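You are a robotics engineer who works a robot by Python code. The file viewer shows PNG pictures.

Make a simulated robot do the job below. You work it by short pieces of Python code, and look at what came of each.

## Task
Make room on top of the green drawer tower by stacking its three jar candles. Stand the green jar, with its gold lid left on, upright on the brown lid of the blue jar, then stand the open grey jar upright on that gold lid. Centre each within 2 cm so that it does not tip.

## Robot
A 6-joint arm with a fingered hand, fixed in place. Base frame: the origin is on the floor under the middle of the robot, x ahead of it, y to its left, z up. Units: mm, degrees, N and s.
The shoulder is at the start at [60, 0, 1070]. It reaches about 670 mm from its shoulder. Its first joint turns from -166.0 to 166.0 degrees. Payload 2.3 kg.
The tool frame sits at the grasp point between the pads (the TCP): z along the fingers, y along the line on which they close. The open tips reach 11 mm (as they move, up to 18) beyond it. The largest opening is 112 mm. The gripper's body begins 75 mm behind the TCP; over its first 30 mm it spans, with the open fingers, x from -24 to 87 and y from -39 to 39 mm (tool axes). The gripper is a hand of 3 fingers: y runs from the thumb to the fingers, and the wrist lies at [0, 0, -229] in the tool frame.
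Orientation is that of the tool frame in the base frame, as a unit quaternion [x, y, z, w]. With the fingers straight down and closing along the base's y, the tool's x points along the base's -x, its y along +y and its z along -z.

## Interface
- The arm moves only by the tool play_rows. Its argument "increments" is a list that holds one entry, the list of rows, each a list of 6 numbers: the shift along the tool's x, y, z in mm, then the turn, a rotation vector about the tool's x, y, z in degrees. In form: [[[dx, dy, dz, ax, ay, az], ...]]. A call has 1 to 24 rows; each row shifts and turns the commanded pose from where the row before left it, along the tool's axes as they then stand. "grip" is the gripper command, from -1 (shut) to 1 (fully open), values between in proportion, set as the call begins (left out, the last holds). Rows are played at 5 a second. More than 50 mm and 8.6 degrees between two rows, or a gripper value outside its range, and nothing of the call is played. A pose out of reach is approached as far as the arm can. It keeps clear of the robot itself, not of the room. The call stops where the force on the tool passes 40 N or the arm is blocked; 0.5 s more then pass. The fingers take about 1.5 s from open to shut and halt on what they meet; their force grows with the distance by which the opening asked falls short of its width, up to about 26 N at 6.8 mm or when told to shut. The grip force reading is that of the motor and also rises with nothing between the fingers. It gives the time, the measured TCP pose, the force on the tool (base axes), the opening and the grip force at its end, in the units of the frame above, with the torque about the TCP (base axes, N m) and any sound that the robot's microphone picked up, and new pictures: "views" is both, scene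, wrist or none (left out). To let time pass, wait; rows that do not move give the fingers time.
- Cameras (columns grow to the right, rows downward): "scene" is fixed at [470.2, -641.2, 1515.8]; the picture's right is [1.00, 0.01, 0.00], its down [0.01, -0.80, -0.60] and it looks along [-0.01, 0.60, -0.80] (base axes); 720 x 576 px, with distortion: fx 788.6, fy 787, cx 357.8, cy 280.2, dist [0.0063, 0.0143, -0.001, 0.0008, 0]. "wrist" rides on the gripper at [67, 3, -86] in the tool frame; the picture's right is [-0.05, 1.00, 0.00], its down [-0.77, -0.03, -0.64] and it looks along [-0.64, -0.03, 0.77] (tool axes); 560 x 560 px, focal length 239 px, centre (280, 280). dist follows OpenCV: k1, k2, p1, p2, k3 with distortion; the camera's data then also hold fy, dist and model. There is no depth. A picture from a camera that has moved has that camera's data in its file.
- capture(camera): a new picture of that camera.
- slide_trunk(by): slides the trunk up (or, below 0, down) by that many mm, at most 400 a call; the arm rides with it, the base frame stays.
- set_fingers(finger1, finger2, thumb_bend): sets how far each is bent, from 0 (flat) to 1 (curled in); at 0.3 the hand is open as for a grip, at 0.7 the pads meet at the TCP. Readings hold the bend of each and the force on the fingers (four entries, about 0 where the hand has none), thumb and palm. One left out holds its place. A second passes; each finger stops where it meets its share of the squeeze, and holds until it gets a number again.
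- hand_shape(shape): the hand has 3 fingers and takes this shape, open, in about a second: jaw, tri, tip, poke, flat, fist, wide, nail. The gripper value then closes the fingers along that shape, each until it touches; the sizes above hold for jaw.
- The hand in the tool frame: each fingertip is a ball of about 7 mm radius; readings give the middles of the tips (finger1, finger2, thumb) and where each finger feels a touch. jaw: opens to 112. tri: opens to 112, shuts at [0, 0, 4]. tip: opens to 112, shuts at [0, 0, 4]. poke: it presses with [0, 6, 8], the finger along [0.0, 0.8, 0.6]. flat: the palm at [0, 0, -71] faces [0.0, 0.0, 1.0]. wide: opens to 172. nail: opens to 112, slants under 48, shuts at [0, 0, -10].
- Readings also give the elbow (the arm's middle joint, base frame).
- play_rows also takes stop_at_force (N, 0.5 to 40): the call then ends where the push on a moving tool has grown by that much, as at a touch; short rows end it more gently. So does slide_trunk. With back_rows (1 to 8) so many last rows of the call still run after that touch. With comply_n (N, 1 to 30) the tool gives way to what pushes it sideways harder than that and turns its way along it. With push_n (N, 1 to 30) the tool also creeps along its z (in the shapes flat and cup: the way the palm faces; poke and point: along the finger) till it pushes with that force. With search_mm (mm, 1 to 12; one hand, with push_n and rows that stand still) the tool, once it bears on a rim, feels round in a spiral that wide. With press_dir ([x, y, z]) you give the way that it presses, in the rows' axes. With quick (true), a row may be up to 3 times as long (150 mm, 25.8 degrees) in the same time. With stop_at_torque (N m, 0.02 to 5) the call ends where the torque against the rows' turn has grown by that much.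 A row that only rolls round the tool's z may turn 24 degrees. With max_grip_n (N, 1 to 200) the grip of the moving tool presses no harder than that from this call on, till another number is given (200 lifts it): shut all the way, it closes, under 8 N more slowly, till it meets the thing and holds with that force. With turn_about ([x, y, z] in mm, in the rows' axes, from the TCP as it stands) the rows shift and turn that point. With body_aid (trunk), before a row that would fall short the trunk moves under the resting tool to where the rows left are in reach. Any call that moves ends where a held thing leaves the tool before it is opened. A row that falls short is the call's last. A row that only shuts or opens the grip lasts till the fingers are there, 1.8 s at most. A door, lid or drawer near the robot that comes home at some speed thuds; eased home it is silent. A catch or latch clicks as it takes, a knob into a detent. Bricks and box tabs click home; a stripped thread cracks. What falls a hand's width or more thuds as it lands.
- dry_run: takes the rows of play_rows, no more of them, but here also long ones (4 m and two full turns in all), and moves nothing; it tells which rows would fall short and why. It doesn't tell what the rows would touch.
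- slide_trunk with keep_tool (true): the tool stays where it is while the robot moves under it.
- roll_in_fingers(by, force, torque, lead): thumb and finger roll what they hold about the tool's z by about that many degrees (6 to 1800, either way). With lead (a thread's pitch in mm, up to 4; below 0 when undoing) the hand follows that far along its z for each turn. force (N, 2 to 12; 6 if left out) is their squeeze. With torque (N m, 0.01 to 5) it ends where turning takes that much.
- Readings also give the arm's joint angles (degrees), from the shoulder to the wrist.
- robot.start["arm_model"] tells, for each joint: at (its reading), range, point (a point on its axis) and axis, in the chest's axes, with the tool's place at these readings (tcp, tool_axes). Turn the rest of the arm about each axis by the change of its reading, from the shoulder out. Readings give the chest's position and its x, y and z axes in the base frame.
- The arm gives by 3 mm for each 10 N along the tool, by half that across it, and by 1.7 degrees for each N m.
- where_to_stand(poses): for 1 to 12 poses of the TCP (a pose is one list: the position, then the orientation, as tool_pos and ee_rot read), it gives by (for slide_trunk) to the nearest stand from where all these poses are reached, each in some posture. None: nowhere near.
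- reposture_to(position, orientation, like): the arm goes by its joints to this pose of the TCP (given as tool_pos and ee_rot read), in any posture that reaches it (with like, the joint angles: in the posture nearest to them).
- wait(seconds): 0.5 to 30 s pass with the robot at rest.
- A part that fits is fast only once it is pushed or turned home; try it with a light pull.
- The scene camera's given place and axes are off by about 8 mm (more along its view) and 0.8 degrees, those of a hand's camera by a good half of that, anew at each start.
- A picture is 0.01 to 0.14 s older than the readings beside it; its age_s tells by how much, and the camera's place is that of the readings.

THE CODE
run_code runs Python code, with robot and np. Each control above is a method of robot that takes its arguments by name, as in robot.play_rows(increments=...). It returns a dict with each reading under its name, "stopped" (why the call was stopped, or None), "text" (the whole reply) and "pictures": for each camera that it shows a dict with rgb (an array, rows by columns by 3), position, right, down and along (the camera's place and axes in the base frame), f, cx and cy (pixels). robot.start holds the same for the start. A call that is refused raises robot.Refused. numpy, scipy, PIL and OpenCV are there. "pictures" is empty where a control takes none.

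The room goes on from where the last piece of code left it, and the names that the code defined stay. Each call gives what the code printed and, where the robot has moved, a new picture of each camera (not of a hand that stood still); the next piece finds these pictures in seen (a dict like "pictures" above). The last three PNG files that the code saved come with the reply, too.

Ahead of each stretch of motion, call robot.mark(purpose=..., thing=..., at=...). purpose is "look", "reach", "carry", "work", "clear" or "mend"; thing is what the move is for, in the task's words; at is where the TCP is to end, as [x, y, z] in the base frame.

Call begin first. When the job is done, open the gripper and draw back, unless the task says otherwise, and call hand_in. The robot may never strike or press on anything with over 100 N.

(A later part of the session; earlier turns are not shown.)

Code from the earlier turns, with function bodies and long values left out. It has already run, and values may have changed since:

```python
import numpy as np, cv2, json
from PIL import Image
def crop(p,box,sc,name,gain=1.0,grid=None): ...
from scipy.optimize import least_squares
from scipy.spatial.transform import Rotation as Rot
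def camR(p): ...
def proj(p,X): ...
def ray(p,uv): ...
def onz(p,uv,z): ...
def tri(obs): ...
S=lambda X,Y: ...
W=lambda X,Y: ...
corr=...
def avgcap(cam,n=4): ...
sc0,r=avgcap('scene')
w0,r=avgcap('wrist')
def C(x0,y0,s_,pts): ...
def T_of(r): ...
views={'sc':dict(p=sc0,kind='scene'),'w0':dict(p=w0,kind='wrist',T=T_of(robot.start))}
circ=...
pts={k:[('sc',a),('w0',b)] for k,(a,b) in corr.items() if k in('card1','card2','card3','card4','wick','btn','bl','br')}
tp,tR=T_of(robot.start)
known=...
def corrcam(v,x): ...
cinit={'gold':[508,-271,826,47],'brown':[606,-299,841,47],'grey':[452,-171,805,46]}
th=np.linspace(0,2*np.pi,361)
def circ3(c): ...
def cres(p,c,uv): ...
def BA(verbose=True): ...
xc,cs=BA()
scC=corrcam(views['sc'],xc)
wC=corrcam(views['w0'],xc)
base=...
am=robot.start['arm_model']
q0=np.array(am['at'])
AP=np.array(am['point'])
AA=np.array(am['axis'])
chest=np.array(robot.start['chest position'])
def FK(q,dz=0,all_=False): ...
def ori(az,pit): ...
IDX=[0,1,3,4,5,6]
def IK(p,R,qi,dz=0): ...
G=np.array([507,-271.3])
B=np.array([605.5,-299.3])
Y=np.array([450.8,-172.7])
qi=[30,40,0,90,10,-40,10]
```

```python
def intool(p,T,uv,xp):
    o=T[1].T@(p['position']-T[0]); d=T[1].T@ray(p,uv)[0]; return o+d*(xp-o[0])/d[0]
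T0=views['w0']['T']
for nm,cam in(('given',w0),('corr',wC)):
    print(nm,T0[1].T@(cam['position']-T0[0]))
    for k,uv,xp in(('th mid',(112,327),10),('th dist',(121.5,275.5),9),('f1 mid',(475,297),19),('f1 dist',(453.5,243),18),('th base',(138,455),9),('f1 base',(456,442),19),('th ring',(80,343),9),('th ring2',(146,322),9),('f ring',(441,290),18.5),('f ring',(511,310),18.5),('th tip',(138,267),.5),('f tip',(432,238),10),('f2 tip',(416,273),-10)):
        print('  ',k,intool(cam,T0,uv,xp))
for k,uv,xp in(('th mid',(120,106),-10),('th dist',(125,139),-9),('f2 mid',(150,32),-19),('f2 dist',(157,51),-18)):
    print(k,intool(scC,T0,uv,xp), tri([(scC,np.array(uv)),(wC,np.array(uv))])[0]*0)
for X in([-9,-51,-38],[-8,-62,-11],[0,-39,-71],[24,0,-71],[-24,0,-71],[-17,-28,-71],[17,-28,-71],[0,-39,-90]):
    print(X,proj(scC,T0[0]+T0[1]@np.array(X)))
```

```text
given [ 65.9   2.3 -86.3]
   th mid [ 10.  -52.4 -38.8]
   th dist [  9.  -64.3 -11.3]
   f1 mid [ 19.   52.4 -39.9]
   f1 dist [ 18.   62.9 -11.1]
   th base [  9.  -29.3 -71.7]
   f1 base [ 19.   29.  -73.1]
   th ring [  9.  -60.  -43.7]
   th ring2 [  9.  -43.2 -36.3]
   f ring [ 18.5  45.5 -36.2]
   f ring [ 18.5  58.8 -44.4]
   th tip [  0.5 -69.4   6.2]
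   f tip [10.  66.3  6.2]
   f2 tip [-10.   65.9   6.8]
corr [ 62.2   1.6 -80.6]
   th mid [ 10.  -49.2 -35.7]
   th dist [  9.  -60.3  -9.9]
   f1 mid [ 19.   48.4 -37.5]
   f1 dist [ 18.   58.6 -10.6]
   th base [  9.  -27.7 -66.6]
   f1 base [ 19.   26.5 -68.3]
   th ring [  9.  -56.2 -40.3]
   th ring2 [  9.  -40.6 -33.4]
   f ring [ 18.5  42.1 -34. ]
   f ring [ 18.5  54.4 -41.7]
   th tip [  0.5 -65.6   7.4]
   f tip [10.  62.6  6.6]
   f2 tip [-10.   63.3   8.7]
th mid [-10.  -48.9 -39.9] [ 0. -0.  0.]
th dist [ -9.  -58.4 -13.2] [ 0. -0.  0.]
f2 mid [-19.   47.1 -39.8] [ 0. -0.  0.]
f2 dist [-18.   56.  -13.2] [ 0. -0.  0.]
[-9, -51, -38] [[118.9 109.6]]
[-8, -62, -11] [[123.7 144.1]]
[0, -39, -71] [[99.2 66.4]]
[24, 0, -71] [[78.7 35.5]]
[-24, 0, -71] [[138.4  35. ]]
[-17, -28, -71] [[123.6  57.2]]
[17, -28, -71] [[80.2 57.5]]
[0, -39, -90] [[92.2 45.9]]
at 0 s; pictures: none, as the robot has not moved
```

```python
def handpts(half=63):
    P=[];k=(63-half)
    ch=[(22,-80,10),(50.5-.35*k,-39,9),(61-.85*k,-11,8),(half,4,7)]
    for x,sg in((0,-1),(10,1),(-10,1)):
        for a,b in zip(ch[:-1],ch[1:]):
            for t in np.linspace(0,1,12):
                y,z,r=np.array(a)*(1-t)+np.array(b)*t; P.append([x,sg*y,z,r,0 if sg<0 else 1])
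    for z in np.arange(-72,-230,-6):
        for a in np.linspace(0,2*np.pi,48):
            c_,s_=np.cos(a),np.sin(a); e=2/2.6
            ax,ay=(24,39) if z>-116 else (42,42)
            P.append([ax*np.sign(c_)*abs(c_)**e,ay*np.sign(s_)*abs(s_)**e,z,0,2])
    return np.array(P)
def dcyl(X,c):
    dr=np.linalg.norm(X[:,:2]-c[:2],axis=1)-c[3]; dz=X[:,2]-c[2]
    return np.where((dr<0)&(dz<0),np.maximum(dr,dz),np.hypot(np.maximum(dr,0),np.maximum(dz,0)))
def clear(p,R,c,half=63):
    H=handpts(half); d=dcyl(p+H[:,:3]@R.T,c)-H[:,3]
    return np.array([d[H[:,4]==i].min() for i in range(3)])
def gpose(c,z,az,pit,back=9):
    a=np.radians(az); return np.array([c[0]-back*np.cos(a),c[1]-back*np.sin(a),z]),ori(az,pit)
for pit in(25,28,31):
    for az in(-45,-35,-29,-22,-15,-8):
        p,R=gpose(cs['gold'],790,az,pit,8); print(pit,az,'grey',clear(p,R,cs['grey']),'blue',clear(p,R,cs['brown']))
for dz in (0,):
  for pit in(26,28,30,32):
    for az in(-29,-35,-40):
        print(pit,az,[IK(*gpose(cs['brown'],z,az,pit,8),[30,70,0,60,30,-20,60],dz)[0] for z in(918,901)])
```

```text
25 -45 grey [ 4.9  8.2 -1.7] blue [ 40.2  89.6 108.6]
25 -35 grey [ 2.  20.1 -1.4] blue [ 50.8  82.3 113.9]
25 -29 grey [ 0.1 28.4 -0.8] blue [ 56.9  77.4 116.2]
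25 -22 grey [-2.  38.3  1.3] blue [ 63.7  71.4 117.8]
25 -15 grey [-3.5 48.3  5.2] blue [ 70.2  65.  118.3]
25 -8 grey [-4.7 58.1 12. ] blue [ 76.3  58.3 117.5]
28 -45 grey [ 7.8 11.8  2.2] blue [ 40.3  89.3 106.2]
28 -35 grey [ 4.4 22.5  2.5] blue [ 50.9  82.  111.4]
28 -29 grey [ 2.3 30.2  3.1] blue [ 57.   77.2 113.6]
28 -22 grey [ 0.  39.7  5.1] blue [ 63.8  71.1 115.3]
28 -15 grey [-1.9 49.3  8.7] blue [ 70.3  64.7 115.8]
28 -8 grey [-3.4 58.8 14.3] blue [ 76.4  57.9 115. ]
31 -45 grey [10.6 15.5  6.1] blue [ 40.4  89.1 103.7]
31 -35 grey [ 6.8 25.1  6.4] blue [ 51.   81.8 108.8]
31 -29 grey [ 4.5 32.4  7. ] blue [ 57.1  76.9 111. ]
31 -22 grey [ 2.  41.4  8.6] blue [ 63.9  70.8 112.7]
31 -15 grey [-0.2 50.6 11.8] blue [ 70.4  64.4 113.2]
31 -8 grey [-2.2 59.8 17.1] blue [ 76.5  57.6 112.4]
26 -29 [array([ 28.6,  69.1,   0. ,  58.8,   5.3, -13.8,  91.8]), array([ 28.6,  72.3,   0. ,  57. ,   5.5, -15.4,  92.4])]
26 -35 [array([ 25.5,  69.7,   0. ,  57.4,  42.6, -15.9,  60.4]), array([ 25.5,  72.9,   0. ,  55.5,  39.8, -17.2,  64. ])]
26 -40 [array([ 23. ,  71.2,   0. ,  54.2,  66.9, -20.1,  42. ]), array([ 23. ,  74.4,   0. ,  52.2,  63.7, -20.8,  45.7])]
28 -29 [array([28.6, 69. ,  0. , 56.8,  5. , -9.1, 89.7]), array([ 28.6,  72.1,   0. ,  55.1,   5. , -10.8,  90.6])]
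28 -35 [array([ 25.6,  69.6,   0. ,  55.4,  54.3, -12.4,  46.8]), array([ 25.6,  72.8,   0. ,  53.7,  49.2, -13.5,  52.6])]
28 -40 [array([ 23.1,  71.2,   0. ,  52.1,  78.9, -17.9,  28.7]), array([ 23.1,  74.3,   0. ,  50.2,  74.5, -18.3,  33.5])]
30 -29 [array([28.6, 69.1,  0. , 54.4,  6.8, -4.2, 85.5]), array([28.6, 72.2,  0. , 52.9,  5.5, -5.9, 87.6])]
30 -35 [array([25.7, 69.8,  0. , 52.9, 75.5, -9.8, 24.3]), array([ 25.7,  72.8,   0. ,  51.4,  66.7, -10.4,  33.5])]
30 -40 [array([ 23.3,  71.4,   0. ,  49.5,  94.5, -16.7,  12.4]), array([ 23.3,  74.5,   0. ,  47.8,  89.2, -16.8,  17.9])]
32 -29 [array([ 28.6,  69.5,   0. ,  51.6, 157.8,  -1.1, -67.1]), array([28.6, 72.5,  0. , 50.2, 26.6, -0.9, 64.1])]
32 -35 [array([ 25.7,  70.2,   0. ,  50. , 106.6,  -9.4,  -7.1]), array([25.7, 73.2,  0. , 48.6, 95.7, -9.1,  3.7])]
32 -40 [array([ 23.4,  71.9,   0. ,  46.4, 112.4, -17.1,  -5.5]), array([ 23.4,  74.9,   0. ,  44.8, 107. , -16.6,  -0.1])]
at 0 s; pictures: none, as the robot has not moved
```

```python
for pit,az in((32,-40),(34,-42),(35,-42),(34,-48)):
    p,R=gpose(cs['gold'],790,az,pit,6); print(pit,az,'grey',clear(p,R,cs['grey']),'own',clear(p,R,cs['gold']),'closed',clear(p,R,cs['gold'],54))
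pit,az=34,-42
pg,Rg=gpose(cs['gold'],790,az,pit,6); pb,Rb=gpose(cs['brown'],901,-39,pit,6)
u=np.array([np.cos(np.radians(az)),np.sin(np.radians(az)),0])
pre=pg-70*u+[0,0,105]
for qi in([25,50,0,100,35,-45,90],[25,50,0,100,-130,45,-70]):
    q=qi; print('branch')
    for nm,p,R in(('pre',pre,Rg),('grasp',pg,Rg),('lift',pg+[0,0,125],Rg),('mid',(pg+pb)/2*[1,1,0]+[0,0,917],ori(-40.5,pit)),('over',pb+[0,0,15],Rb),('set',pb,Rb)):
        q,e=IK(p,R,q); a,_,js=FK(q,0,True); print('  ',nm,q,round(e,1),'elbow',js[3],'wrist',js[5],np.linalg.norm(js[5]-js[1]).round(0))
    qp,_=IK(pre,Rg,qi)
    for t in np.linspace(0,1,11):
        p,R=FK(q0*(1-t)+qp*t); print('     ',p,R[:,2].round(2)*10,R[:,0].round(2)*10)
quat=lambda R:Rot.from_matrix(R).as_quat().tolist()
print(robot.where_to_stand(poses=[[*map(float,p),*quat(R)] for p,R in((pre,Rg),(pg,Rg),(pb+[0,0,15],Rb),(pb,Rb))])['text'])
```

```text
32 -40 grey [10.6 21.4  7.4] own [ 5.4  3.1 29.8] closed [-1.2 -2.1 29.8]
34 -42 grey [13.2 22.  10. ] own [ 5.2  2.7 30. ] closed [-1.2 -2.3 30. ]
35 -42 grey [14.1 23.2 11.3] own [ 5.1  2.5 30.1] closed [-1.2 -2.4 30.1]
34 -48 grey [15.6 18.  10. ] own [ 5.2  2.7 30. ] closed [-1.2 -2.3 30. ]
branch
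   pre [ 20.5  43.2   0.  120.2  40.1 -47.7  93.3] 0.0 elbow [ 226.4  -62.5 1216.9] wrist [ 309.5  -93.5 1023. ] 272.0
   grasp [ 24.9  74.4   0.   84.1  35.3 -41.7  90.2] 0.0 elbow [ 266.2  -96.  1103.5] wrist [ 361.5 -140.4  918. ] 367.0
   lift [ 24.9  48.1   0.   97.8  42.7 -28.8  74.3] 0.0 elbow [ 231.8  -80.1 1201.1] wrist [ 361.5 -140.4 1042.9] 335.0
   mid [ 24.5  57.4   0.   76.1  62.5 -18.2  46.8] 0.0 elbow [ 249.3  -86.3 1168.7] wrist [ 407.4 -158.2 1044.9] 384.0
   over [ 24.1  73.7   0.   41.3 132.6 -18.2 -26.1] 0.0 elbow [ 267.2  -92.9 1106.3] wrist [ 453.4 -176.  1043.9] 433.0
   set [ 24.1  76.3   0.   39.9 128.7 -17.3 -22.5] 0.0 elbow [ 268.5  -93.4 1095.6] wrist [ 453.4 -176.  1028.9] 434.0
      [ 264.4 -106.3 1056. ] [ -0.   0. -10.] [-10.   0.   0.]
      [ 299.3 -115.1 1032.1] [  0.9  -0.2 -10. ] [-9.5  3.1 -0.9]
      [ 334.  -121.6 1009.3] [ 1.8 -0.3 -9.8] [-7.7  6.1 -1.6]
      [ 366.8 -127.5  988.2] [ 2.8 -0.5 -9.6] [-4.9  8.5 -1.9]
      [ 396.3 -134.5  968.9] [ 3.7 -0.8 -9.2] [-1.3  9.8 -1.4]
      [ 421.2 -143.6  951.6] [ 4.6 -1.3 -8.8] [ 2.5  9.7 -0.1]
      [ 440.3 -155.5  936.1] [ 5.2 -1.9 -8.3] [5.6 8.1 1.7]
      [ 452.8 -170.2  922.4] [ 5.8 -2.7 -7.7] [7.6 5.3 3.8]
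      [ 458.5 -186.8  910.7] [ 6.1 -3.6 -7.1] [7.9 1.9 5.8]
      [ 457.4 -204.1  901.4] [ 6.2 -4.6 -6.4] [ 6.7 -1.3  7.4]
      [ 450.5 -220.4  895. ] [ 6.2 -5.5 -5.6] [ 4.2 -3.7  8.3]
branch
   pre [  20.5   43.2    0.   120.2 -164.9   47.7 -111.6] 0.0 elbow [ 226.4  -62.5 1216.9] wrist [ 309.6  -93.4 1023. ] 272.0
   grasp [  24.9   74.4    0.    84.1 -166.3   41.7 -111.4] 0.0 elbow [ 266.2  -96.1 1103.5] wrist [ 361.6 -140.3  918. ] 367.0
   lift [  24.9   48.1    0.    97.8 -152.1   28.9 -120.3] 0.0 elbow [ 231.8  -80.1 1201.1] wrist [ 361.6 -140.3 1043. ] 335.0
   mid [  24.5   57.4    0.    76.1 -126.7   18.2 -142.3] 0.0 elbow [ 249.3  -86.3 1168.7] wrist [ 407.5 -158.1 1045. ] 384.0
   over [  24.1   73.7    0.    41.3  -56.6   18.2 -215.2] 0.0 elbow [ 267.2  -92.8 1106.3] wrist [ 453.4 -176.1 1044. ] 433.0
   set [  24.1   76.3    0.    39.9  -60.    17.3 -211.2] 0.0 elbow [ 268.5  -93.4 1095.6] wrist [ 453.4 -176.1 1029. ] 434.0
      [ 264.4 -106.3 1056. ] [ -0.   0. -10.] [-10.   0.   0.]
      [ 245.9 -159.8 1039. ] [-1.5 -2.1 -9.7] [-9.9 -0.5  1.6]
      [ 236.5 -210.1 1034.3] [-2.5 -4.2 -8.7] [-9.4 -1.   3.1]
      [ 240.  -254.2 1036.9] [-2.8 -6.1 -7.5] [-8.7 -1.7  4.6]
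      [ 257.7 -289.1 1041.3] [-2.3 -7.6 -6.1] [-7.7 -2.4  5.9]
      [ 288.  -312.2 1041.8] [-1.3 -8.6 -4.9] [-6.3 -3.1  7.1]
      [ 327.  -321.6 1033.9] [ 0.3 -9.1 -4. ] [-4.7 -3.7  8. ]
      [ 369.1 -316.1 1014.8] [ 2.1 -9.1 -3.7] [-2.7 -4.2  8.7]
      [ 407.6 -296.1  984. ] [ 3.8 -8.4 -3.9] [-0.5 -4.4  9. ]
      [ 436.4 -263.3  942.9] [ 5.3 -7.2 -4.6] [ 1.9 -4.3  8.9]
      [ 450.5 -220.4  895. ] [ 6.2 -5.5 -5.6] [ 4.2 -3.7  8.3]
by: None
at 0 s; pictures: scene, wrist
```

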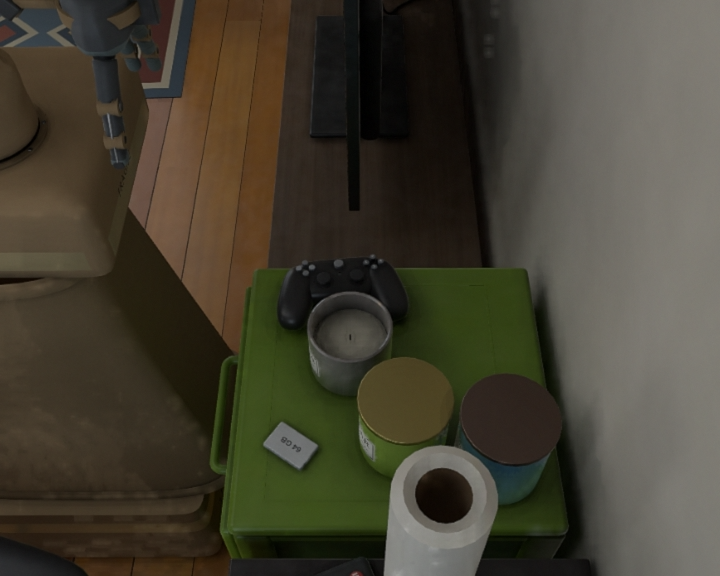

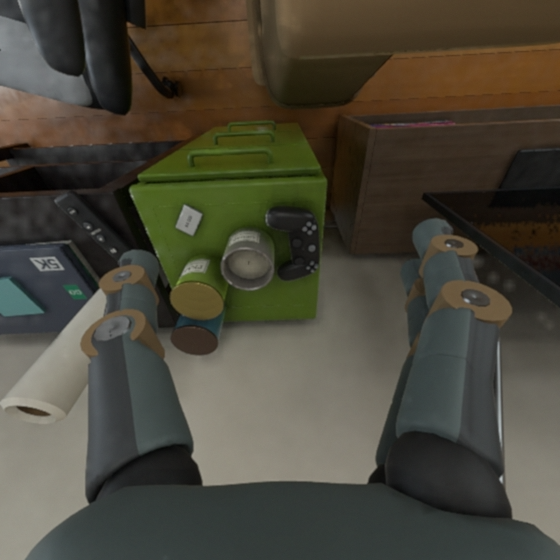

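```python
def wts(*ps): return robot.where_to_stand(poses=[[*map(float,p),*quat(R)] for p,R in ps])['text']
for nm,p,R in(('pre',pre,Rg),('g',pg,Rg),('over',pb+[0,0,15],Rb),('set',pb,Rb)): print(nm,wts((p,R)))
for pit_ in(20,25,28,30,32,34):
    for az_ in(-29,-35,-40):
        p,R=gpose(cs['brown'],905,az_,pit_,6); q,e=IK(p,R,[30,70,0,60,30,-20,60]); js=FK(q,0,True)[2]
        print(pit_,az_,wts((p,R)),q,np.linalg.norm(js[5]-js[1]).round(0))
```

```text
pre by: 0.0
g by: -100.0
over by: None
set by: None
20 -29 by: -100.0 [ 28.6  73.6   0.   59.6   7.9 -27.   96. ] 412.0
20 -35 by: -100.0 [ 25.3  74.3   0.   58.2  30.  -27.8  79.3] 414.0
20 -40 by: -100.0 [ 22.7  75.7   0.   55.   48.1 -29.5  65.8] 418.0
25 -29 by: -100.0 [ 28.6  72.3   0.   56.8   5.7 -16.4  92.7] 416.0
25 -35 by: -100.0 [ 25.5  72.9   0.   55.4  38.4 -18.1  65.7] 417.0
25 -40 by: -100.0 [ 23.   74.4   0.   52.   61.8 -21.5  47.8] 422.0
28 -29 by: 0.0 [28.6 72.   0.  54.   5.  -9.4 89.9] 419.0
28 -35 by: 0.0 [ 25.6  72.7   0.   52.6  53.1 -12.5  48.1] 421.0
28 -40 by: None [ 23.2  74.3   0.   49.1  78.3 -17.8  29.3] 425.0
30 -29 by: 0.0 [28.6 72.2  0.  51.7  6.4 -4.5 86. ] 422.0
30 -35 by: None [25.7 72.9  0.  50.1 73.7 -9.8 26. ] 424.0
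30 -40 by: None [ 23.4  74.5   0.   46.5  94.  -16.6  12.9] 428.0
32 -29 by: None [ 28.6  72.5   0.   48.8 148.1  -0.7 -57.5] 425.0
32 -35 by: None [ 25.8  73.3   0.   47.2 105.   -9.3  -5.6] 427.0
32 -40 by: None [ 23.5  75.1   0.   43.3 112.2 -17.   -5.3] 431.0
34 -29 by: None [28.6 73.3  0.  45.3 -5.2  6.2 92.3] 429.0
34 -35 by: None [ 25.9  74.1   0.   43.6 133.8 -11.6 -33.3] 431.0
34 -40 by: None [ 23.7  76.1   0.   39.2 129.8 -19.1 -22. ] 435.0
at 0 s; pictures: scene, wrist
```

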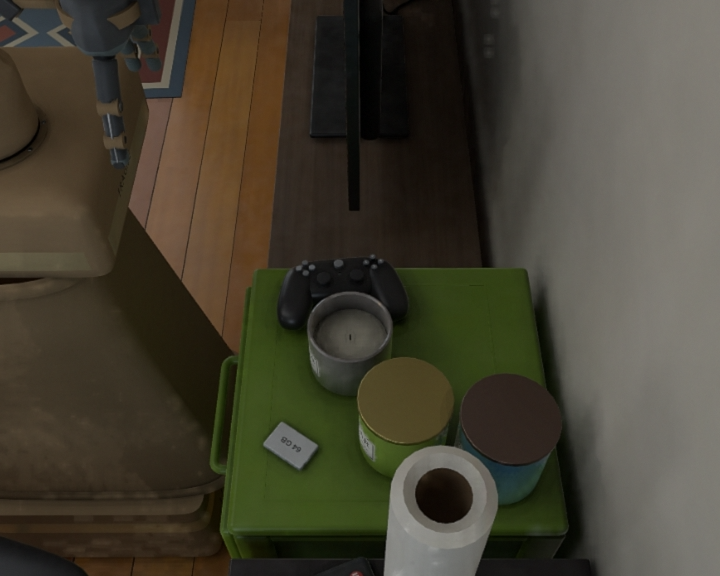

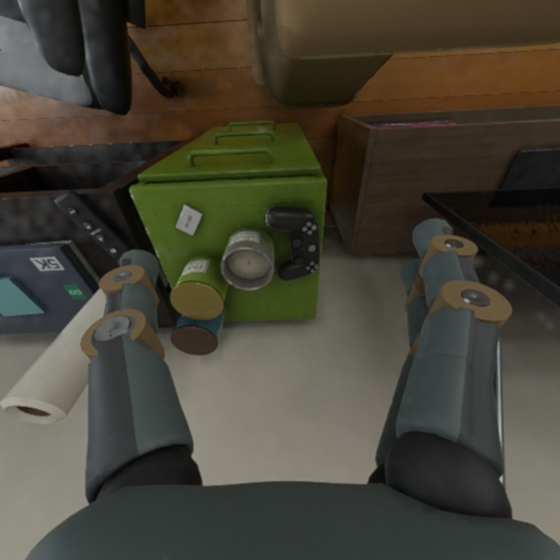

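```python
def rows_from(p0,R0,poses):
    rows=[];p,R=np.array(p0,float),R0
    for p1,R1 in poses:
        rows.append([*map(float,R.T@(p1-p)),*map(float,np.degrees(Rot.from_matrix(R.T@R1).as_rotvec()))]); p,R=np.array(p1,float),R1
    return rows
qp,_=IK(pre,Rg,[25,50,0,100,35,-45,90])
path=[FK(q0*(1-t)+qp*t) for t in np.linspace(0,1,17)[1:]]
path=[(p,Rot.from_matrix(R).as_matrix()) for p,R in path]
r=robot.dry_run(increments=[rows_from(*T0,path+[(pg,Rg),(pg+[0,0,125],Rg),(pb+[0,0,15],Rb),(pb,Rb)])]); print(r['text'])
for nm,p,R in(('g',pg,Rg),('set',pb,Rb),('set30',*gpose(cs['brown'],905,-35,30,6)),('set25',*gpose(cs['brown'],905,-29,25,6))):
    r=robot.dry_run(increments=[rows_from(*T0,[(p,R)])]); print(nm,r['text'])
```

```text
every row is in reach
fingertips at the last pose, as now bent (base frame): [[571.0, -350.0, 907.0], [562.0, -343.0, 890.0], [645.0, -249.0, 900.0]]
g every row is in reach
fingertips at the last pose, as now bent (base frame): [[470.0, -320.0, 796.0], [462.0, -313.0, 779.0], [549.0, -223.0, 788.0]]
set would fall short: row 1 (row 1: joint 6 at its end (1 is at the shoulder); short by 43.0 mm and 15.0 degrees; another posture of the arm reaches the last pose; with body_aid the robot looks for a place from which the rows are in reach)
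fingertips at the last pose, as now bent (base frame): [[571.0, -350.0, 907.0], [563.0, -343.0, 891.0], [645.0, -249.0, 900.0]]
set30 every row is in reach
fingertips at the last pose, as now bent (base frame): [[574.0, -352.0, 912.0], [566.0, -347.0, 895.0], [641.0, -247.0, 904.0]]
set25 would fall short: row 1 (row 1: joint 4 at its end (1 is at the shoulder); short by 14.0 mm and 6.0 degrees; another posture of the arm reaches the last pose; with body_aid the robot looks for a place from which the rows are in reach)
fingertips at the last pose, as now bent (base frame): [[580.0, -355.0, 913.0], [572.0, -351.0, 895.0], [636.0, -244.0, 904.0]]
at 0 s; pictures: scene, wrist
```

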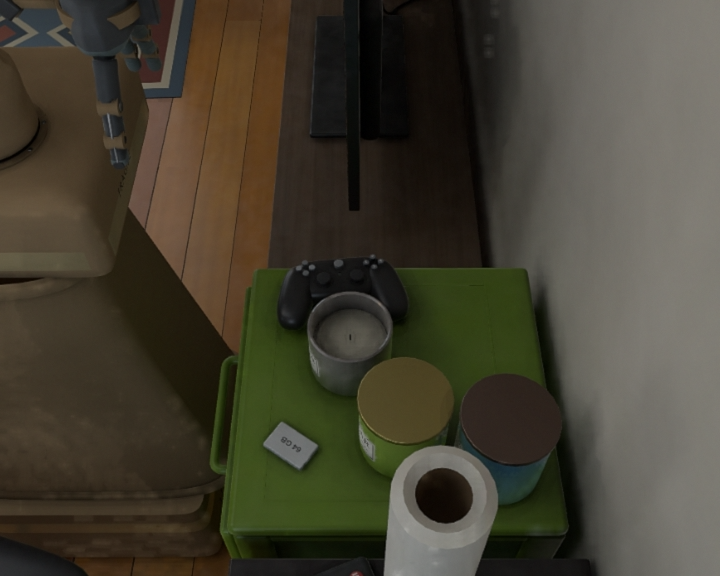

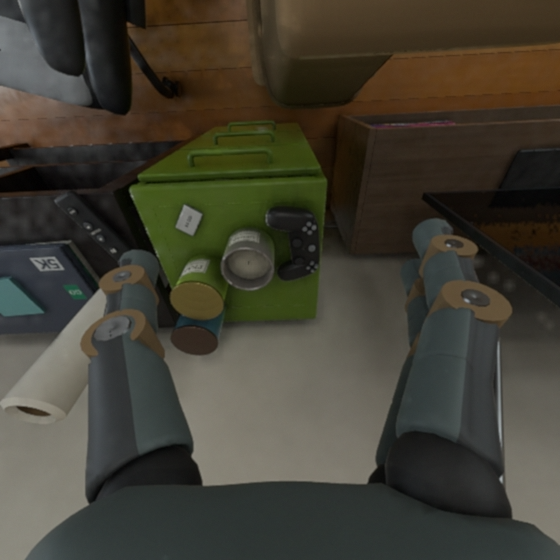

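```python
PIT=33.;AZ=-42.
pg,Rg=gpose(cs['gold'],790,AZ,PIT,6)
pre=pg-70*u+[0,0,105]
qp,_=IK(pre,Rg,[25,50,0,100,35,-45,90]); print(qp)
def show(r):
    for k in('stopped','clock','tool_pos','wrist_force','moment','width','finger_force','finger forces','fingertips','joint angles','chest position'):
        if k in r: print(k,r[k])
    R=Rot.from_quat(r['ee_rot']).as_matrix(); print('az %.1f pit %.1f roll %.1f'%(np.degrees(np.arctan2(R[1,2],R[0,2])),-np.degrees(np.arcsin(R[2,2])),np.degrees(np.arcsin(R[2,1]))))
robot.mark(purpose='reach',thing='green jar',at=[float(v) for v in pg])
r=robot.reposture_to(position=[float(v) for v in pre],orientation=quat(Rg),like=[float(v) for v in qp])
print(r['text']); show(r); last=r
```

```text
[ 20.4  43.8   0.  120.6  40.2 -49.9  94.7]
clock: 3.8
tool_pos: [450.0, -220.0, 895.3]
ee_rot: [0.82, -0.314, 0.446, 0.172]
wrist_force: [-0.4, 0.5, -0.5]
moment: [0.01, 0.02, 0.01]
width: 112.0
finger_force: 0.1
shape: jaw
bend: [0.3, 0.3, 0.3]
finger forces: [0.1, 0.1, 0.0, 0.0, 0.0, 0.0]
fingertips: [[10.1, 61.7, 5.2], [-10.0, 61.8, 5.4], [0.0, -63.4, 3.2]]
joint angles: [20.3, 43.7, 0.0, 121.1, 40.3, -50.3, 94.8]
elbow: [228.0, -66.4, 1213.2]
trunk travel left (down, up): [-425.0, 165.0]
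chest position: [-1.3, 1.0, 1070.9]
chest axes: [[1.0, 0.0, 0.0003], [0.0, 1.0, -0.0007], [-0.0003, 0.0007, 1.0]]
stopped None
clock 3.8
tool_pos [450.0, -220.0, 895.3]
wrist_force [-0.4, 0.5, -0.5]
moment [0.01, 0.02, 0.01]
width 112.0
finger_force 0.1
finger forces [0.1, 0.1, 0.0, 0.0, 0.0, 0.0]
fingertips [[10.1, 61.7, 5.2], [-10.0, 61.8, 5.4], [0.0, -63.4, 3.2]]
joint angles [20.3, 43.7, 0.0, 121.1, 40.3, -50.3, 94.8]
chest position [-1.3, 1.0, 1070.9]
az -42.0 pit 32.9 roll 0.1
at 4 s; pictures: scene, wrist
```

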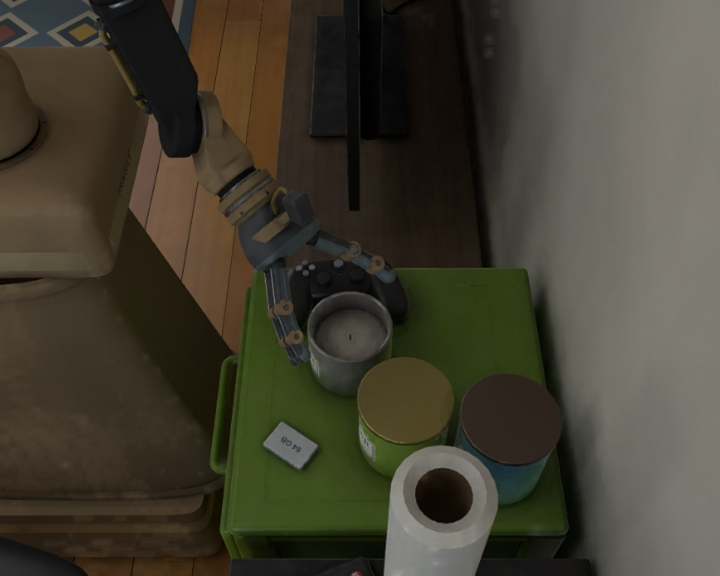

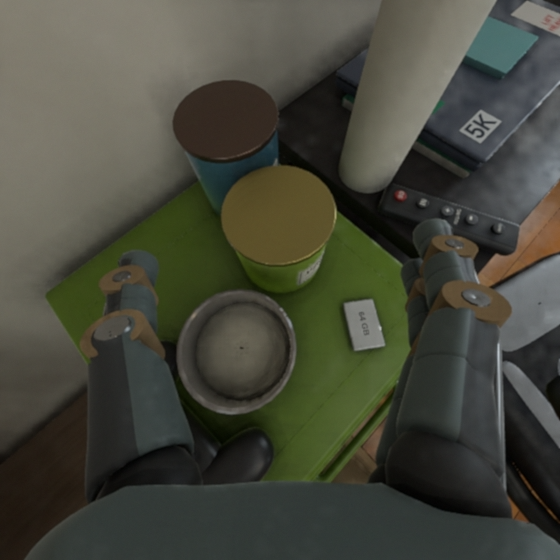

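```python
w1,_=avgcap('wrist',3); sc1,_=avgcap('scene',3)
views['w1']=dict(p=w1,kind='wrist',T=T_of(last))
cw=corrcam(views['w1'],xc)
def overlay(p,cam,cl,box,s_,name,gain=1.5,grid=10):
    a=crop(p,box,s_,name,gain,grid).copy()
    for c in cl:
        for uv in proj(cam,circ3(c))[::6]:
            cv2.circle(a,tuple(int(round(v)) for v in (uv+.5-box[:2])*s_),1,(255,0,0),-1)
    Image.fromarray(a).save(name)
overlay(w1,cw,cs.values(),(160,70,350,305),5,'a.png')
overlay(w1,cw,cs.values(),(165,275,400,425),5,'b.png')
crop(sc1,(230,180,420,380),5,'c.png',1.7,10)
```

```text
at 4 s; pictures: a.png, b.png, c.png
```

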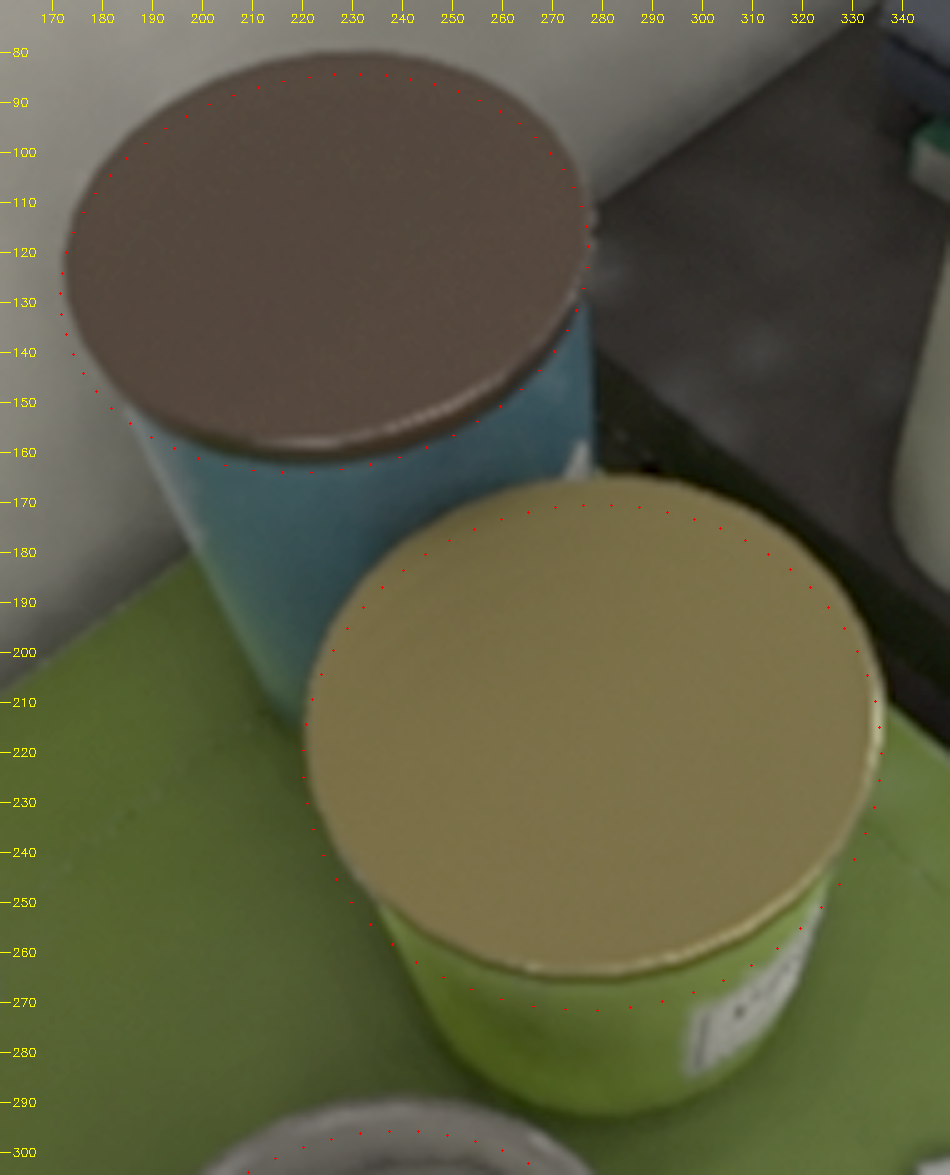

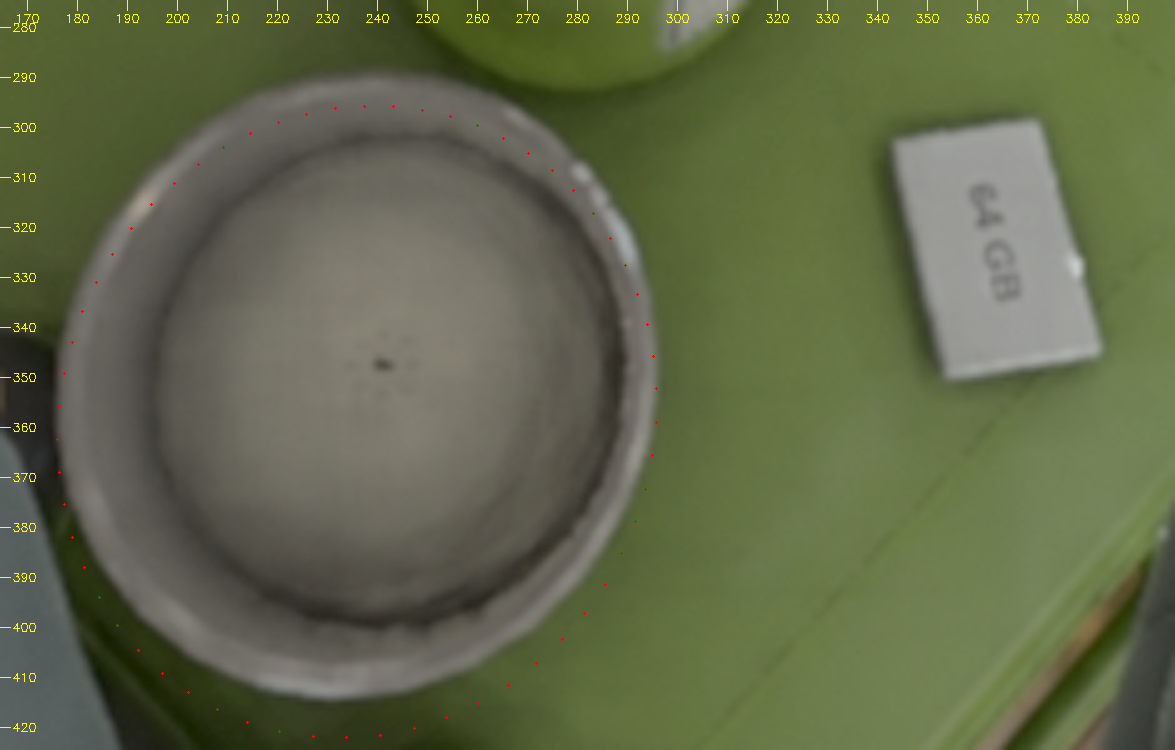

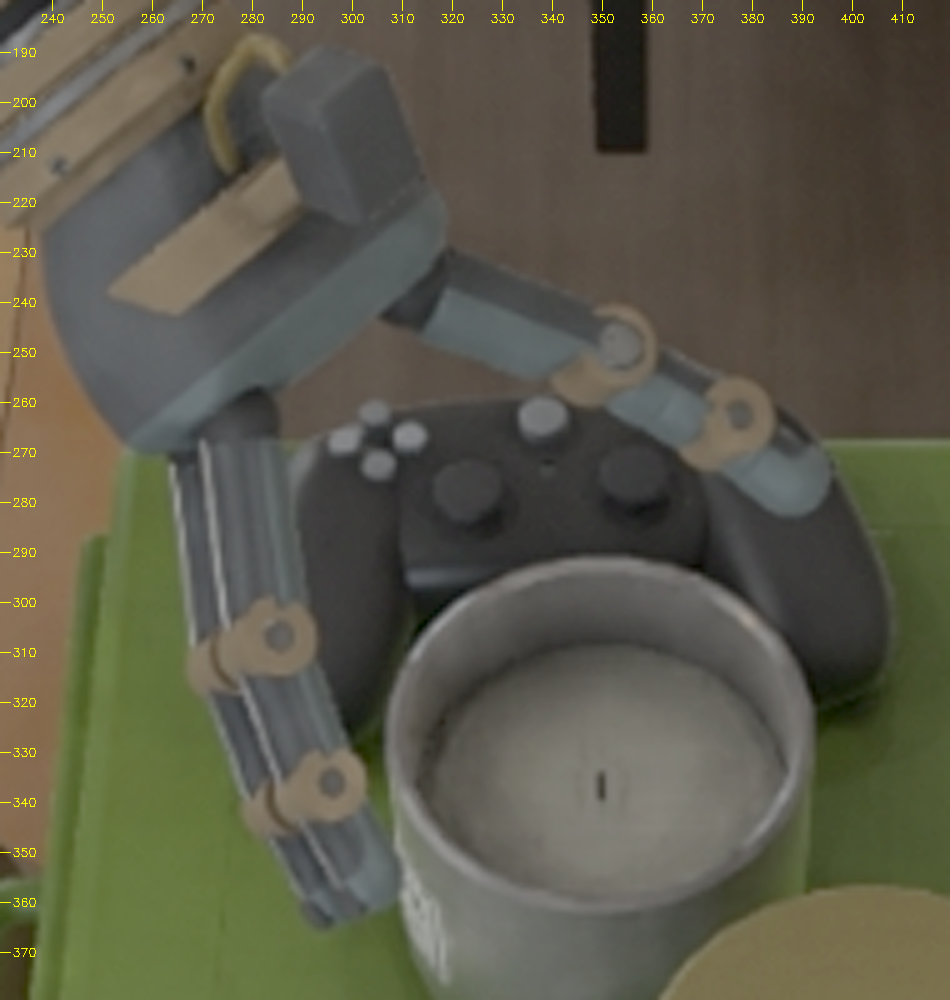

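```python
circ+= [('w1','brown',C(160,70,5,[(350,49),(220,73),(115,152),(63,265),(105,378),(200,432),(300,443),(420,418),(530,352),(593,225),(555,125),(460,65)])),
('w1','gold',C(160,70,5,[(620,475),(490,502),(370,588),(303,730),(345,858),(450,945),(580,972),(700,950),(820,868),(886,715),(840,580),(740,500)])),
('w1','grey',C(165,275,5,[(380,71),(250,98),(130,200),(57,400),(100,570),(200,662),(340,701),(480,663),(600,545),(658,370),(625,220),(520,105)]))]
for k,uv in zip(('card1','card2','card3','card4','wick'),C(165,275,5,[(946,380),(892,140),(1039,119),(1102,354),(383,364)])): pts[k].append(('w1',uv))
T1=views['w1']['T']
for i,uv in((0,(365,874)),(2,(794,480))):
    X=T1[0]+T1[1]@np.array(last['fingertips'][i]); uv=C(230,180,5,[uv])[0]; print(proj(scC,X),uv); known.append(('sc',X,uv,1.2))
xc,cs=BA()
scC=corrcam(views['sc'],xc); cw=corrcam(views['w1'],xc)
print(T1[1].T@(cw['position']-T1[0]))
for k,uv,xp in(('th mid',(112,327),10),('th dist',(121.5,275.5),9),('f1 mid',(475,297),19),('f1 dist',(453.5,243),18)): print('  ',k,intool(cw,T1,uv,xp))
for z in(718,722,726,730):
    print(z,{k:np.linalg.norm(onz(scC,v,z)[:,:2]-cs[k][:2],axis=1).round(1) for k,v in base.items()}, np.linalg.norm(onz(cw,C(160,70,5,[(600,1116),(500,1085),(700,1098)]),z)[:,:2]-cs['gold'][:2],axis=1))
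overlay(w1,cw,cs.values(),(160,70,350,425),3,'a.png')
for z in (788,792):
    p,R=gpose(cs['gold'],z,AZ,PIT,6); print(p,clear(p,R,cs['grey']),clear(p,R,cs['gold']))
```

```text
[[308.1 356.8]] [302.5 354.3]
[[391.6 275.1]] [388.3 275.5]
cost 31.135674428105894 172 cam [-0.5 -6.8  4.4 -0.4  0.6 -0.7 -6.  -0.9  4.  -0.1  0.3 -0.2]
gold [ 510.  -273.7  818.7   48.4] [0.9 0.7 1.2 0.2]
brown [ 609.2 -301.5  832.6   48. ] [1.3 0.9 1.2 0.2]
grey [ 453.5 -174.4  800.2   46.8] [0.7 0.5 1.3 0.3]
card1 [ 377.3 -253.2  727.9]
card2 [ 419.3 -282.8  728.2]
card3 [ 400.3 -309.7  728.2]
card4 [ 358.6 -280.5  728. ]
wick [ 453.7 -174.2  777. ]
btn [438.3 -57.4 761. ]
bl [397.7 -63.1 760.4]
br [480.6 -54.8 760.6]
[ 60.6   4.4 -83.1]
   th mid [ 10.  -45.  -39.2]
   th dist [  9.  -56.  -13.8]
   f1 mid [ 19.   49.8 -41.1]
   f1 dist [ 18.   59.8 -14.8]
718 {'brown': array([44.1, 45.6, 46.1]), 'gold': array([43.9, 44.3, 45.2]), 'grey': array([42. , 42. , 43.9])} [44.7 45.1 45.8]
722 {'brown': array([45.6, 46.5, 46.6]), 'gold': array([45.6, 45.7, 46.1]), 'grey': array([44.2, 43.9, 45.2])} [45.7 45.8 46.7]
726 {'brown': array([47. , 47.5, 47.1]), 'gold': array([47.2, 47.1, 47.1]), 'grey': array([46.3, 45.7, 46.5])} [46.8 46.5 47.6]
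730 {'brown': array([48.4, 48.6, 47.6]), 'gold': array([48.8, 48.6, 48.1]), 'grey': array([48.5, 47.6, 48. ])} [47.9 47.3 48.5]
[ 505.5 -269.7  788. ] [10.9 19.5  6.9] [ 5.   2.6 28.4]
[ 505.5 -269.7  792. ] [14.3 22.7 10.9] [ 5.   2.6 31. ]
at 4 s; pictures: a.png
```

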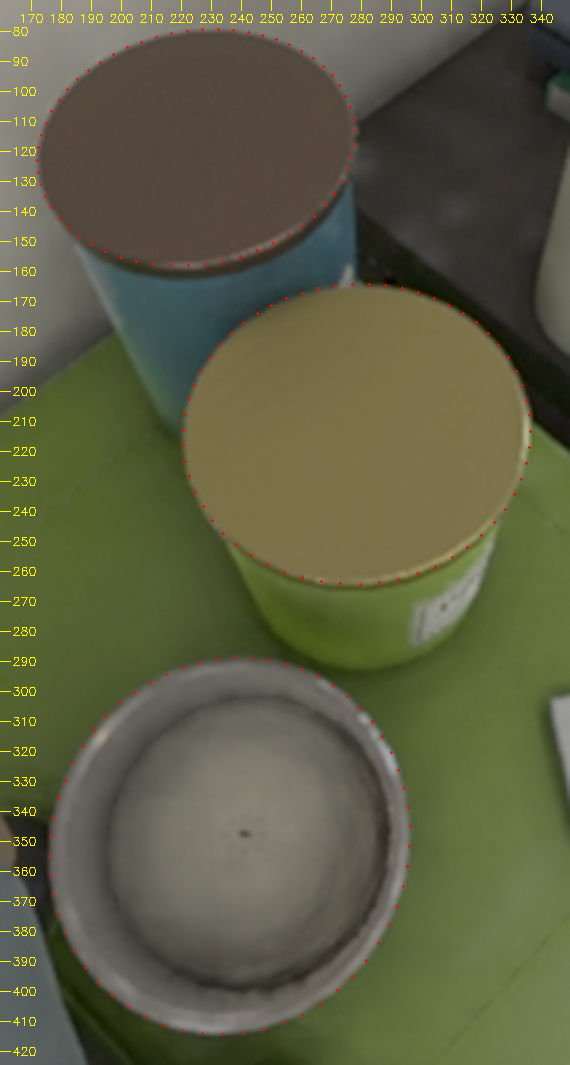

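```python
from scipy.spatial.transform import Slerp
def ease(n):
    t=np.linspace(0,1,n+1)[1:]; return .5-.5*np.cos(np.pi*t)
def bez(P,t):
    P=[np.array(p,float) for p in P]
    while len(P)>1: P=[a*(1-t)+b*t for a,b in zip(P[:-1],P[1:])]
    return P[0]
def curve(P,R0,R1,n,prof=None):
    tt=np.linspace(0,1,200); X=np.array([bez(P,t) for t in tt]); L=np.r_[0,np.cumsum(np.linalg.norm(np.diff(X,axis=0),axis=1))]
    sl=Slerp([0,1],Rot.from_matrix([R0,R1])); e=ease(n) if prof is None else prof
    return [(bez(P,np.interp(s_*L[-1],L,tt)),sl(min(1,s_)).as_matrix()) for s_ in e]
cmd=[pre.copy(),Rg.copy()]
def play(poses,**kw):
    global last,cmd
    rows=rows_from(cmd[0],cmd[1],poses)
    r=robot.play_rows(increments=[rows],**kw); last=r
    cmd=[np.array(poses[-1][0],float),poses[-1][1]]
    if r['stopped']: cmd=list(T_of(r)); print('STOPPED',r['text'])
    show(r); print('cmd',cmd[0]); return r
pg,Rg=gpose(cs['gold'],790,AZ,PIT,6); pg=pg-1.5*Rg[:,1]
near=pg-28*Rg[:,2]+[0,0,6]
ps=curve([cmd[0],near-12*Rg[:,2]+[0,0,22],near],cmd[1],Rg,7)
for p,R in ps: print(p,clear(p,R,cs['grey']),clear(p,R,cs['gold']))
r=play(ps)
```

```text
[ 452.7 -222.3  891.1] [ 81.7  91.3 110.2] [ 78.3  74.3 137.1]
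[ 458.8 -227.3  880. ] [70.7 83.9 98.9] [ 66.   61.8 123.9]
[ 467.3 -234.4  863.8] [55.9 74.7 82.7] [ 48.7  44.5 105. ]
[ 476.2 -241.8  845.3] [42.4 62.3 64.3] [30.8 27.2 84.9]
[ 483.5 -248.   828.1] [31.8 48.5 47.1] [18.2 17.5 68.2]
[ 487.8 -251.7  815.8] [23.6 38.5 34.7] [14.8 10.4 58.6]
[ 489.1 -252.9  811.2] [20.4 34.8 30.2] [14.2  9.5 55.8]
stopped None
clock 5.4
tool_pos [489.5, -252.3, 812.1]
wrist_force [-0.2, 0.7, 0.0]
moment [0.01, 0.01, 0.01]
width 112.0
finger_force 0.0
finger forces [0.0, 0.0, 0.0, 0.0, 0.0, 0.1]
fingertips [[10.1, 61.7, 5.2], [-10.0, 61.8, 5.4], [0.0, -63.4, 3.2]]
joint angles [23.5, 67.5, 0.0, 95.6, 36.6, -48.1, 94.2]
chest position [-0.4, 0.5, 1069.7]
az -42.3 pit 32.9 roll 0.3
cmd [ 489.1 -252.9  811.2]
at 5 s; pictures: scene, wrist
```

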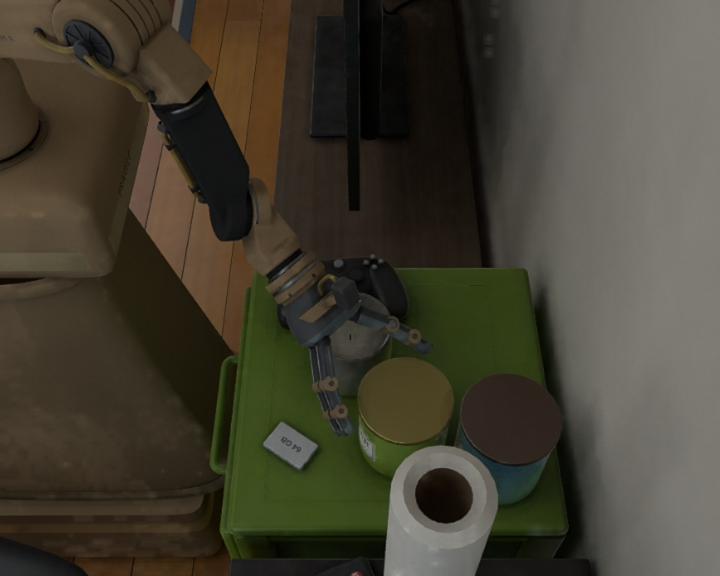

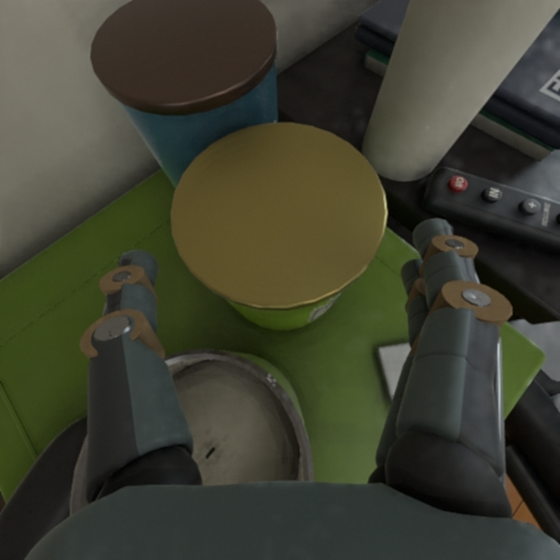

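```python
from scipy.ndimage import map_coordinates, gaussian_filter
def edges(p,cam,c,angs,w=6,thr=3):
    im=p.get('rgbf',p['rgb'].astype(float)); im=np.stack([gaussian_filter(im[...,i],.7) for i in range(3)],-1); out=[]
    for a in np.radians(angs):
        X=np.array([[c[0]+c[3]*np.cos(b),c[1]+c[3]*np.sin(b),c[2]] for b in(a,a+.01)]); uv=proj(cam,X); t=uv[1]-uv[0]; t/=np.linalg.norm(t); n=np.array([t[1],-t[0]])
        ss=np.arange(-w,w+.01,.25); q=uv[0]+ss[:,None]*n
        if q.min()<1 or q[:,0].max()>im.shape[1]-2 or q[:,1].max()>im.shape[0]-2: continue
        v=np.stack([map_coordinates(im[...,i],[q[:,1],q[:,0]],order=1) for i in range(3)],-1)
        g=np.linalg.norm(v[4:]-v[:-4],axis=1); i=g.argmax()
        if g[i]>thr and 0<i<len(g)-1: out.append(q[i+2])
    return np.array(out)
w2,_=avgcap('wrist',3); views['w2']=dict(p=w2,kind='wrist',T=T_of(last)); T2=views['w2']['T']
cw=corrcam(views['w2'],xc); print(T2[1].T@(w2['position']-T2[0]),T2[1].T@(cw['position']-T2[0]))
for k,uv,xp in(('th mid',(112,327),10),('th dist',(121.5,275.5),9),('f1 mid',(475,297),19),('f1 dist',(453.5,243),18)): print('  ',k,intool(cw,T2,uv,xp))
overlay(w2,cw,cs.values(),(80,0,420,400),3,'a.png',grid=20)
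```

```text
[ 67.3   5.6 -85.8] [ 61.3   4.6 -81.8]
   th mid [ 10.  -45.7 -37.2]
   th dist [  9.  -57.1 -11.4]
   f1 mid [ 19.   50.7 -38.8]
   f1 dist [ 18.   60.9 -11.8]
at 5 s; pictures: a.png
```

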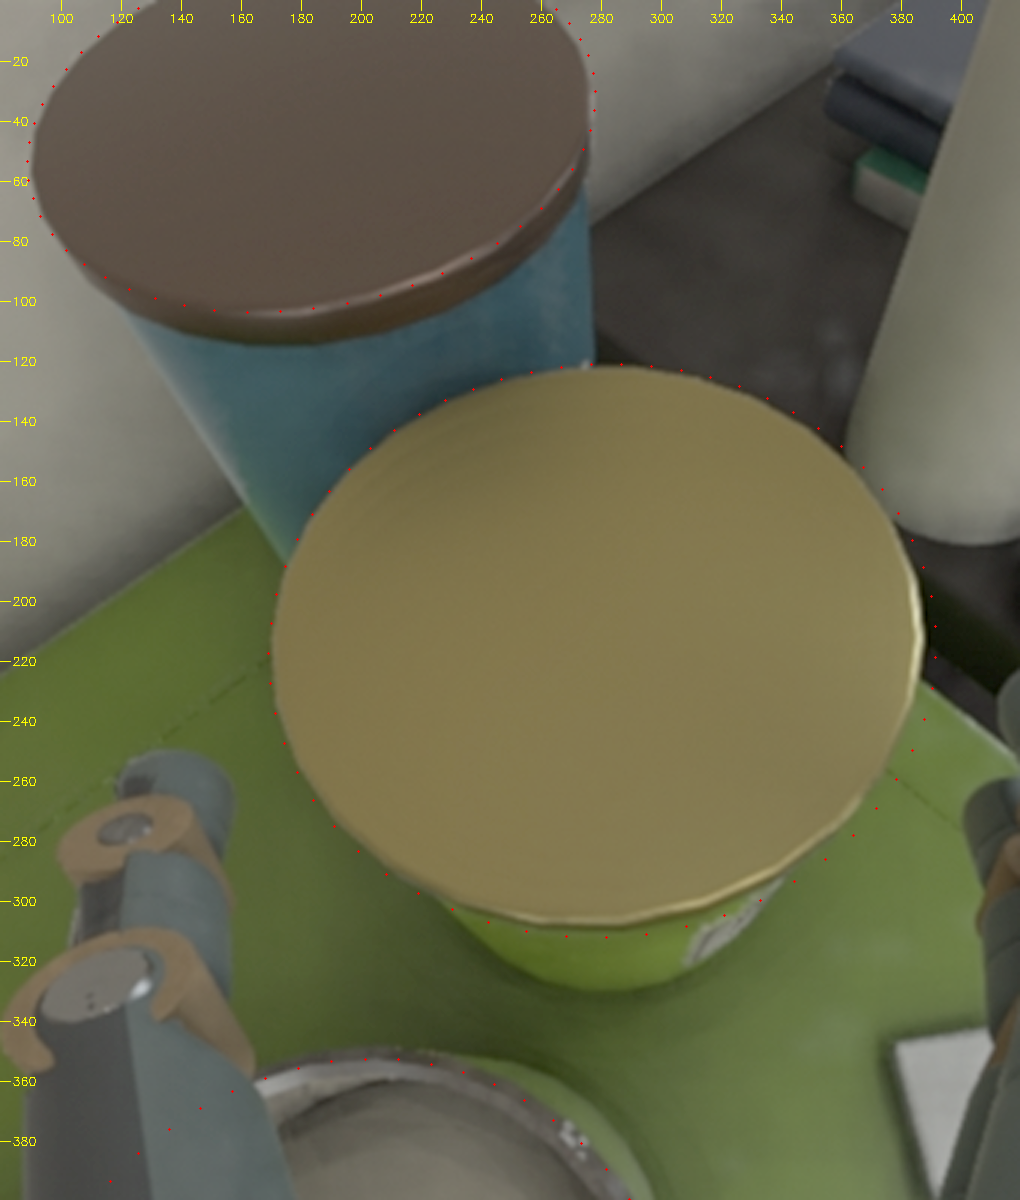

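```python
circ+=[('w2','gold',C(80,0,3,[(600,366),(450,402),(330,492),(271,650),(310,790),(420,885),(570,922),(720,898),(850,810),(924,640),(870,490),(740,392)])),
('w2','brown',C(80,0,3,[(150,3),(70,70),(33,165),(80,258),(170,304),(260,315),(400,290),(520,230),(590,110),(560,15)])),
('w2','grey',C(80,0,3,[(400,1048),(300,1066),(500,1072),(590,1130)]))]
xc,cs=BA(); cw=corrcam(views['w2'],xc); scC=corrcam(views['sc'],xc)
for k,uv,xp in(('th mid',(112,327),10),('th dist',(121.5,275.5),9),('f1 mid',(475,297),19),('f1 dist',(453.5,243),18)): print('  ',k,intool(cw,T2,uv,xp))
uvg=circ[-3][2]
def fitc(cam,uv,c,r=None):
    f=(lambda x:cres(cam,np.r_[x,r],uv)); s_=least_squares(f,c[:3]); return s_.x,np.abs(s_.fun).max()
cg,e=fitc(cw,uvg,cs['gold'],cs['gold'][3]); print(cg,e,'tool',T2[1].T@(cg-T2[0]))
print('lid lower edge brown',[np.linalg.norm(onz(cw,C(80,0,3,[(280,346)]),z)[0,:2]-cs['brown'][:2]).round(1) for z in cs['brown'][2]-np.array([4,6,8])])
```

```text
cost 58.70390015372768 198 cam [ 3.  -8.7  8.2 -0.5  0.7 -0.6 -6.5 -0.8  3.4 -0.1  0.5 -0.2]
gold [ 511.6 -274.3  816.7   48.6] [0.8 0.6 1.2 0.2]
brown [ 611.  -302.3  831.5   48.5] [1.2 0.8 1.2 0.2]
grey [ 453.8 -174.6  798.3   47.3] [0.7 0.5 1.3 0.2]
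card1 [ 377.2 -253.9  725.8]
card2 [ 419.5 -283.7  726.1]
card3 [ 400.5 -310.9  726.1]
card4 [ 358.4 -281.5  725.9]
wick [ 454.  -174.2  775. ]
btn [438.3 -57.3 759.4]
bl [397.6 -63.1 758.8]
br [480.9 -54.7 759. ]
   th mid [ 10.  -45.2 -38. ]
   th dist [  9.  -56.6 -12.3]
   f1 mid [ 19.   50.5 -39.5]
   f1 dist [ 18.   60.6 -12.6]
[ 512.  -274.4  816.4] 1.0564843034308158 tool [20.7  1.3 24.1]
lid lower edge brown [np.float64(50.2), np.float64(47.6), np.float64(44.9)]
at 5 s; pictures: none, as the robot has not moved
```

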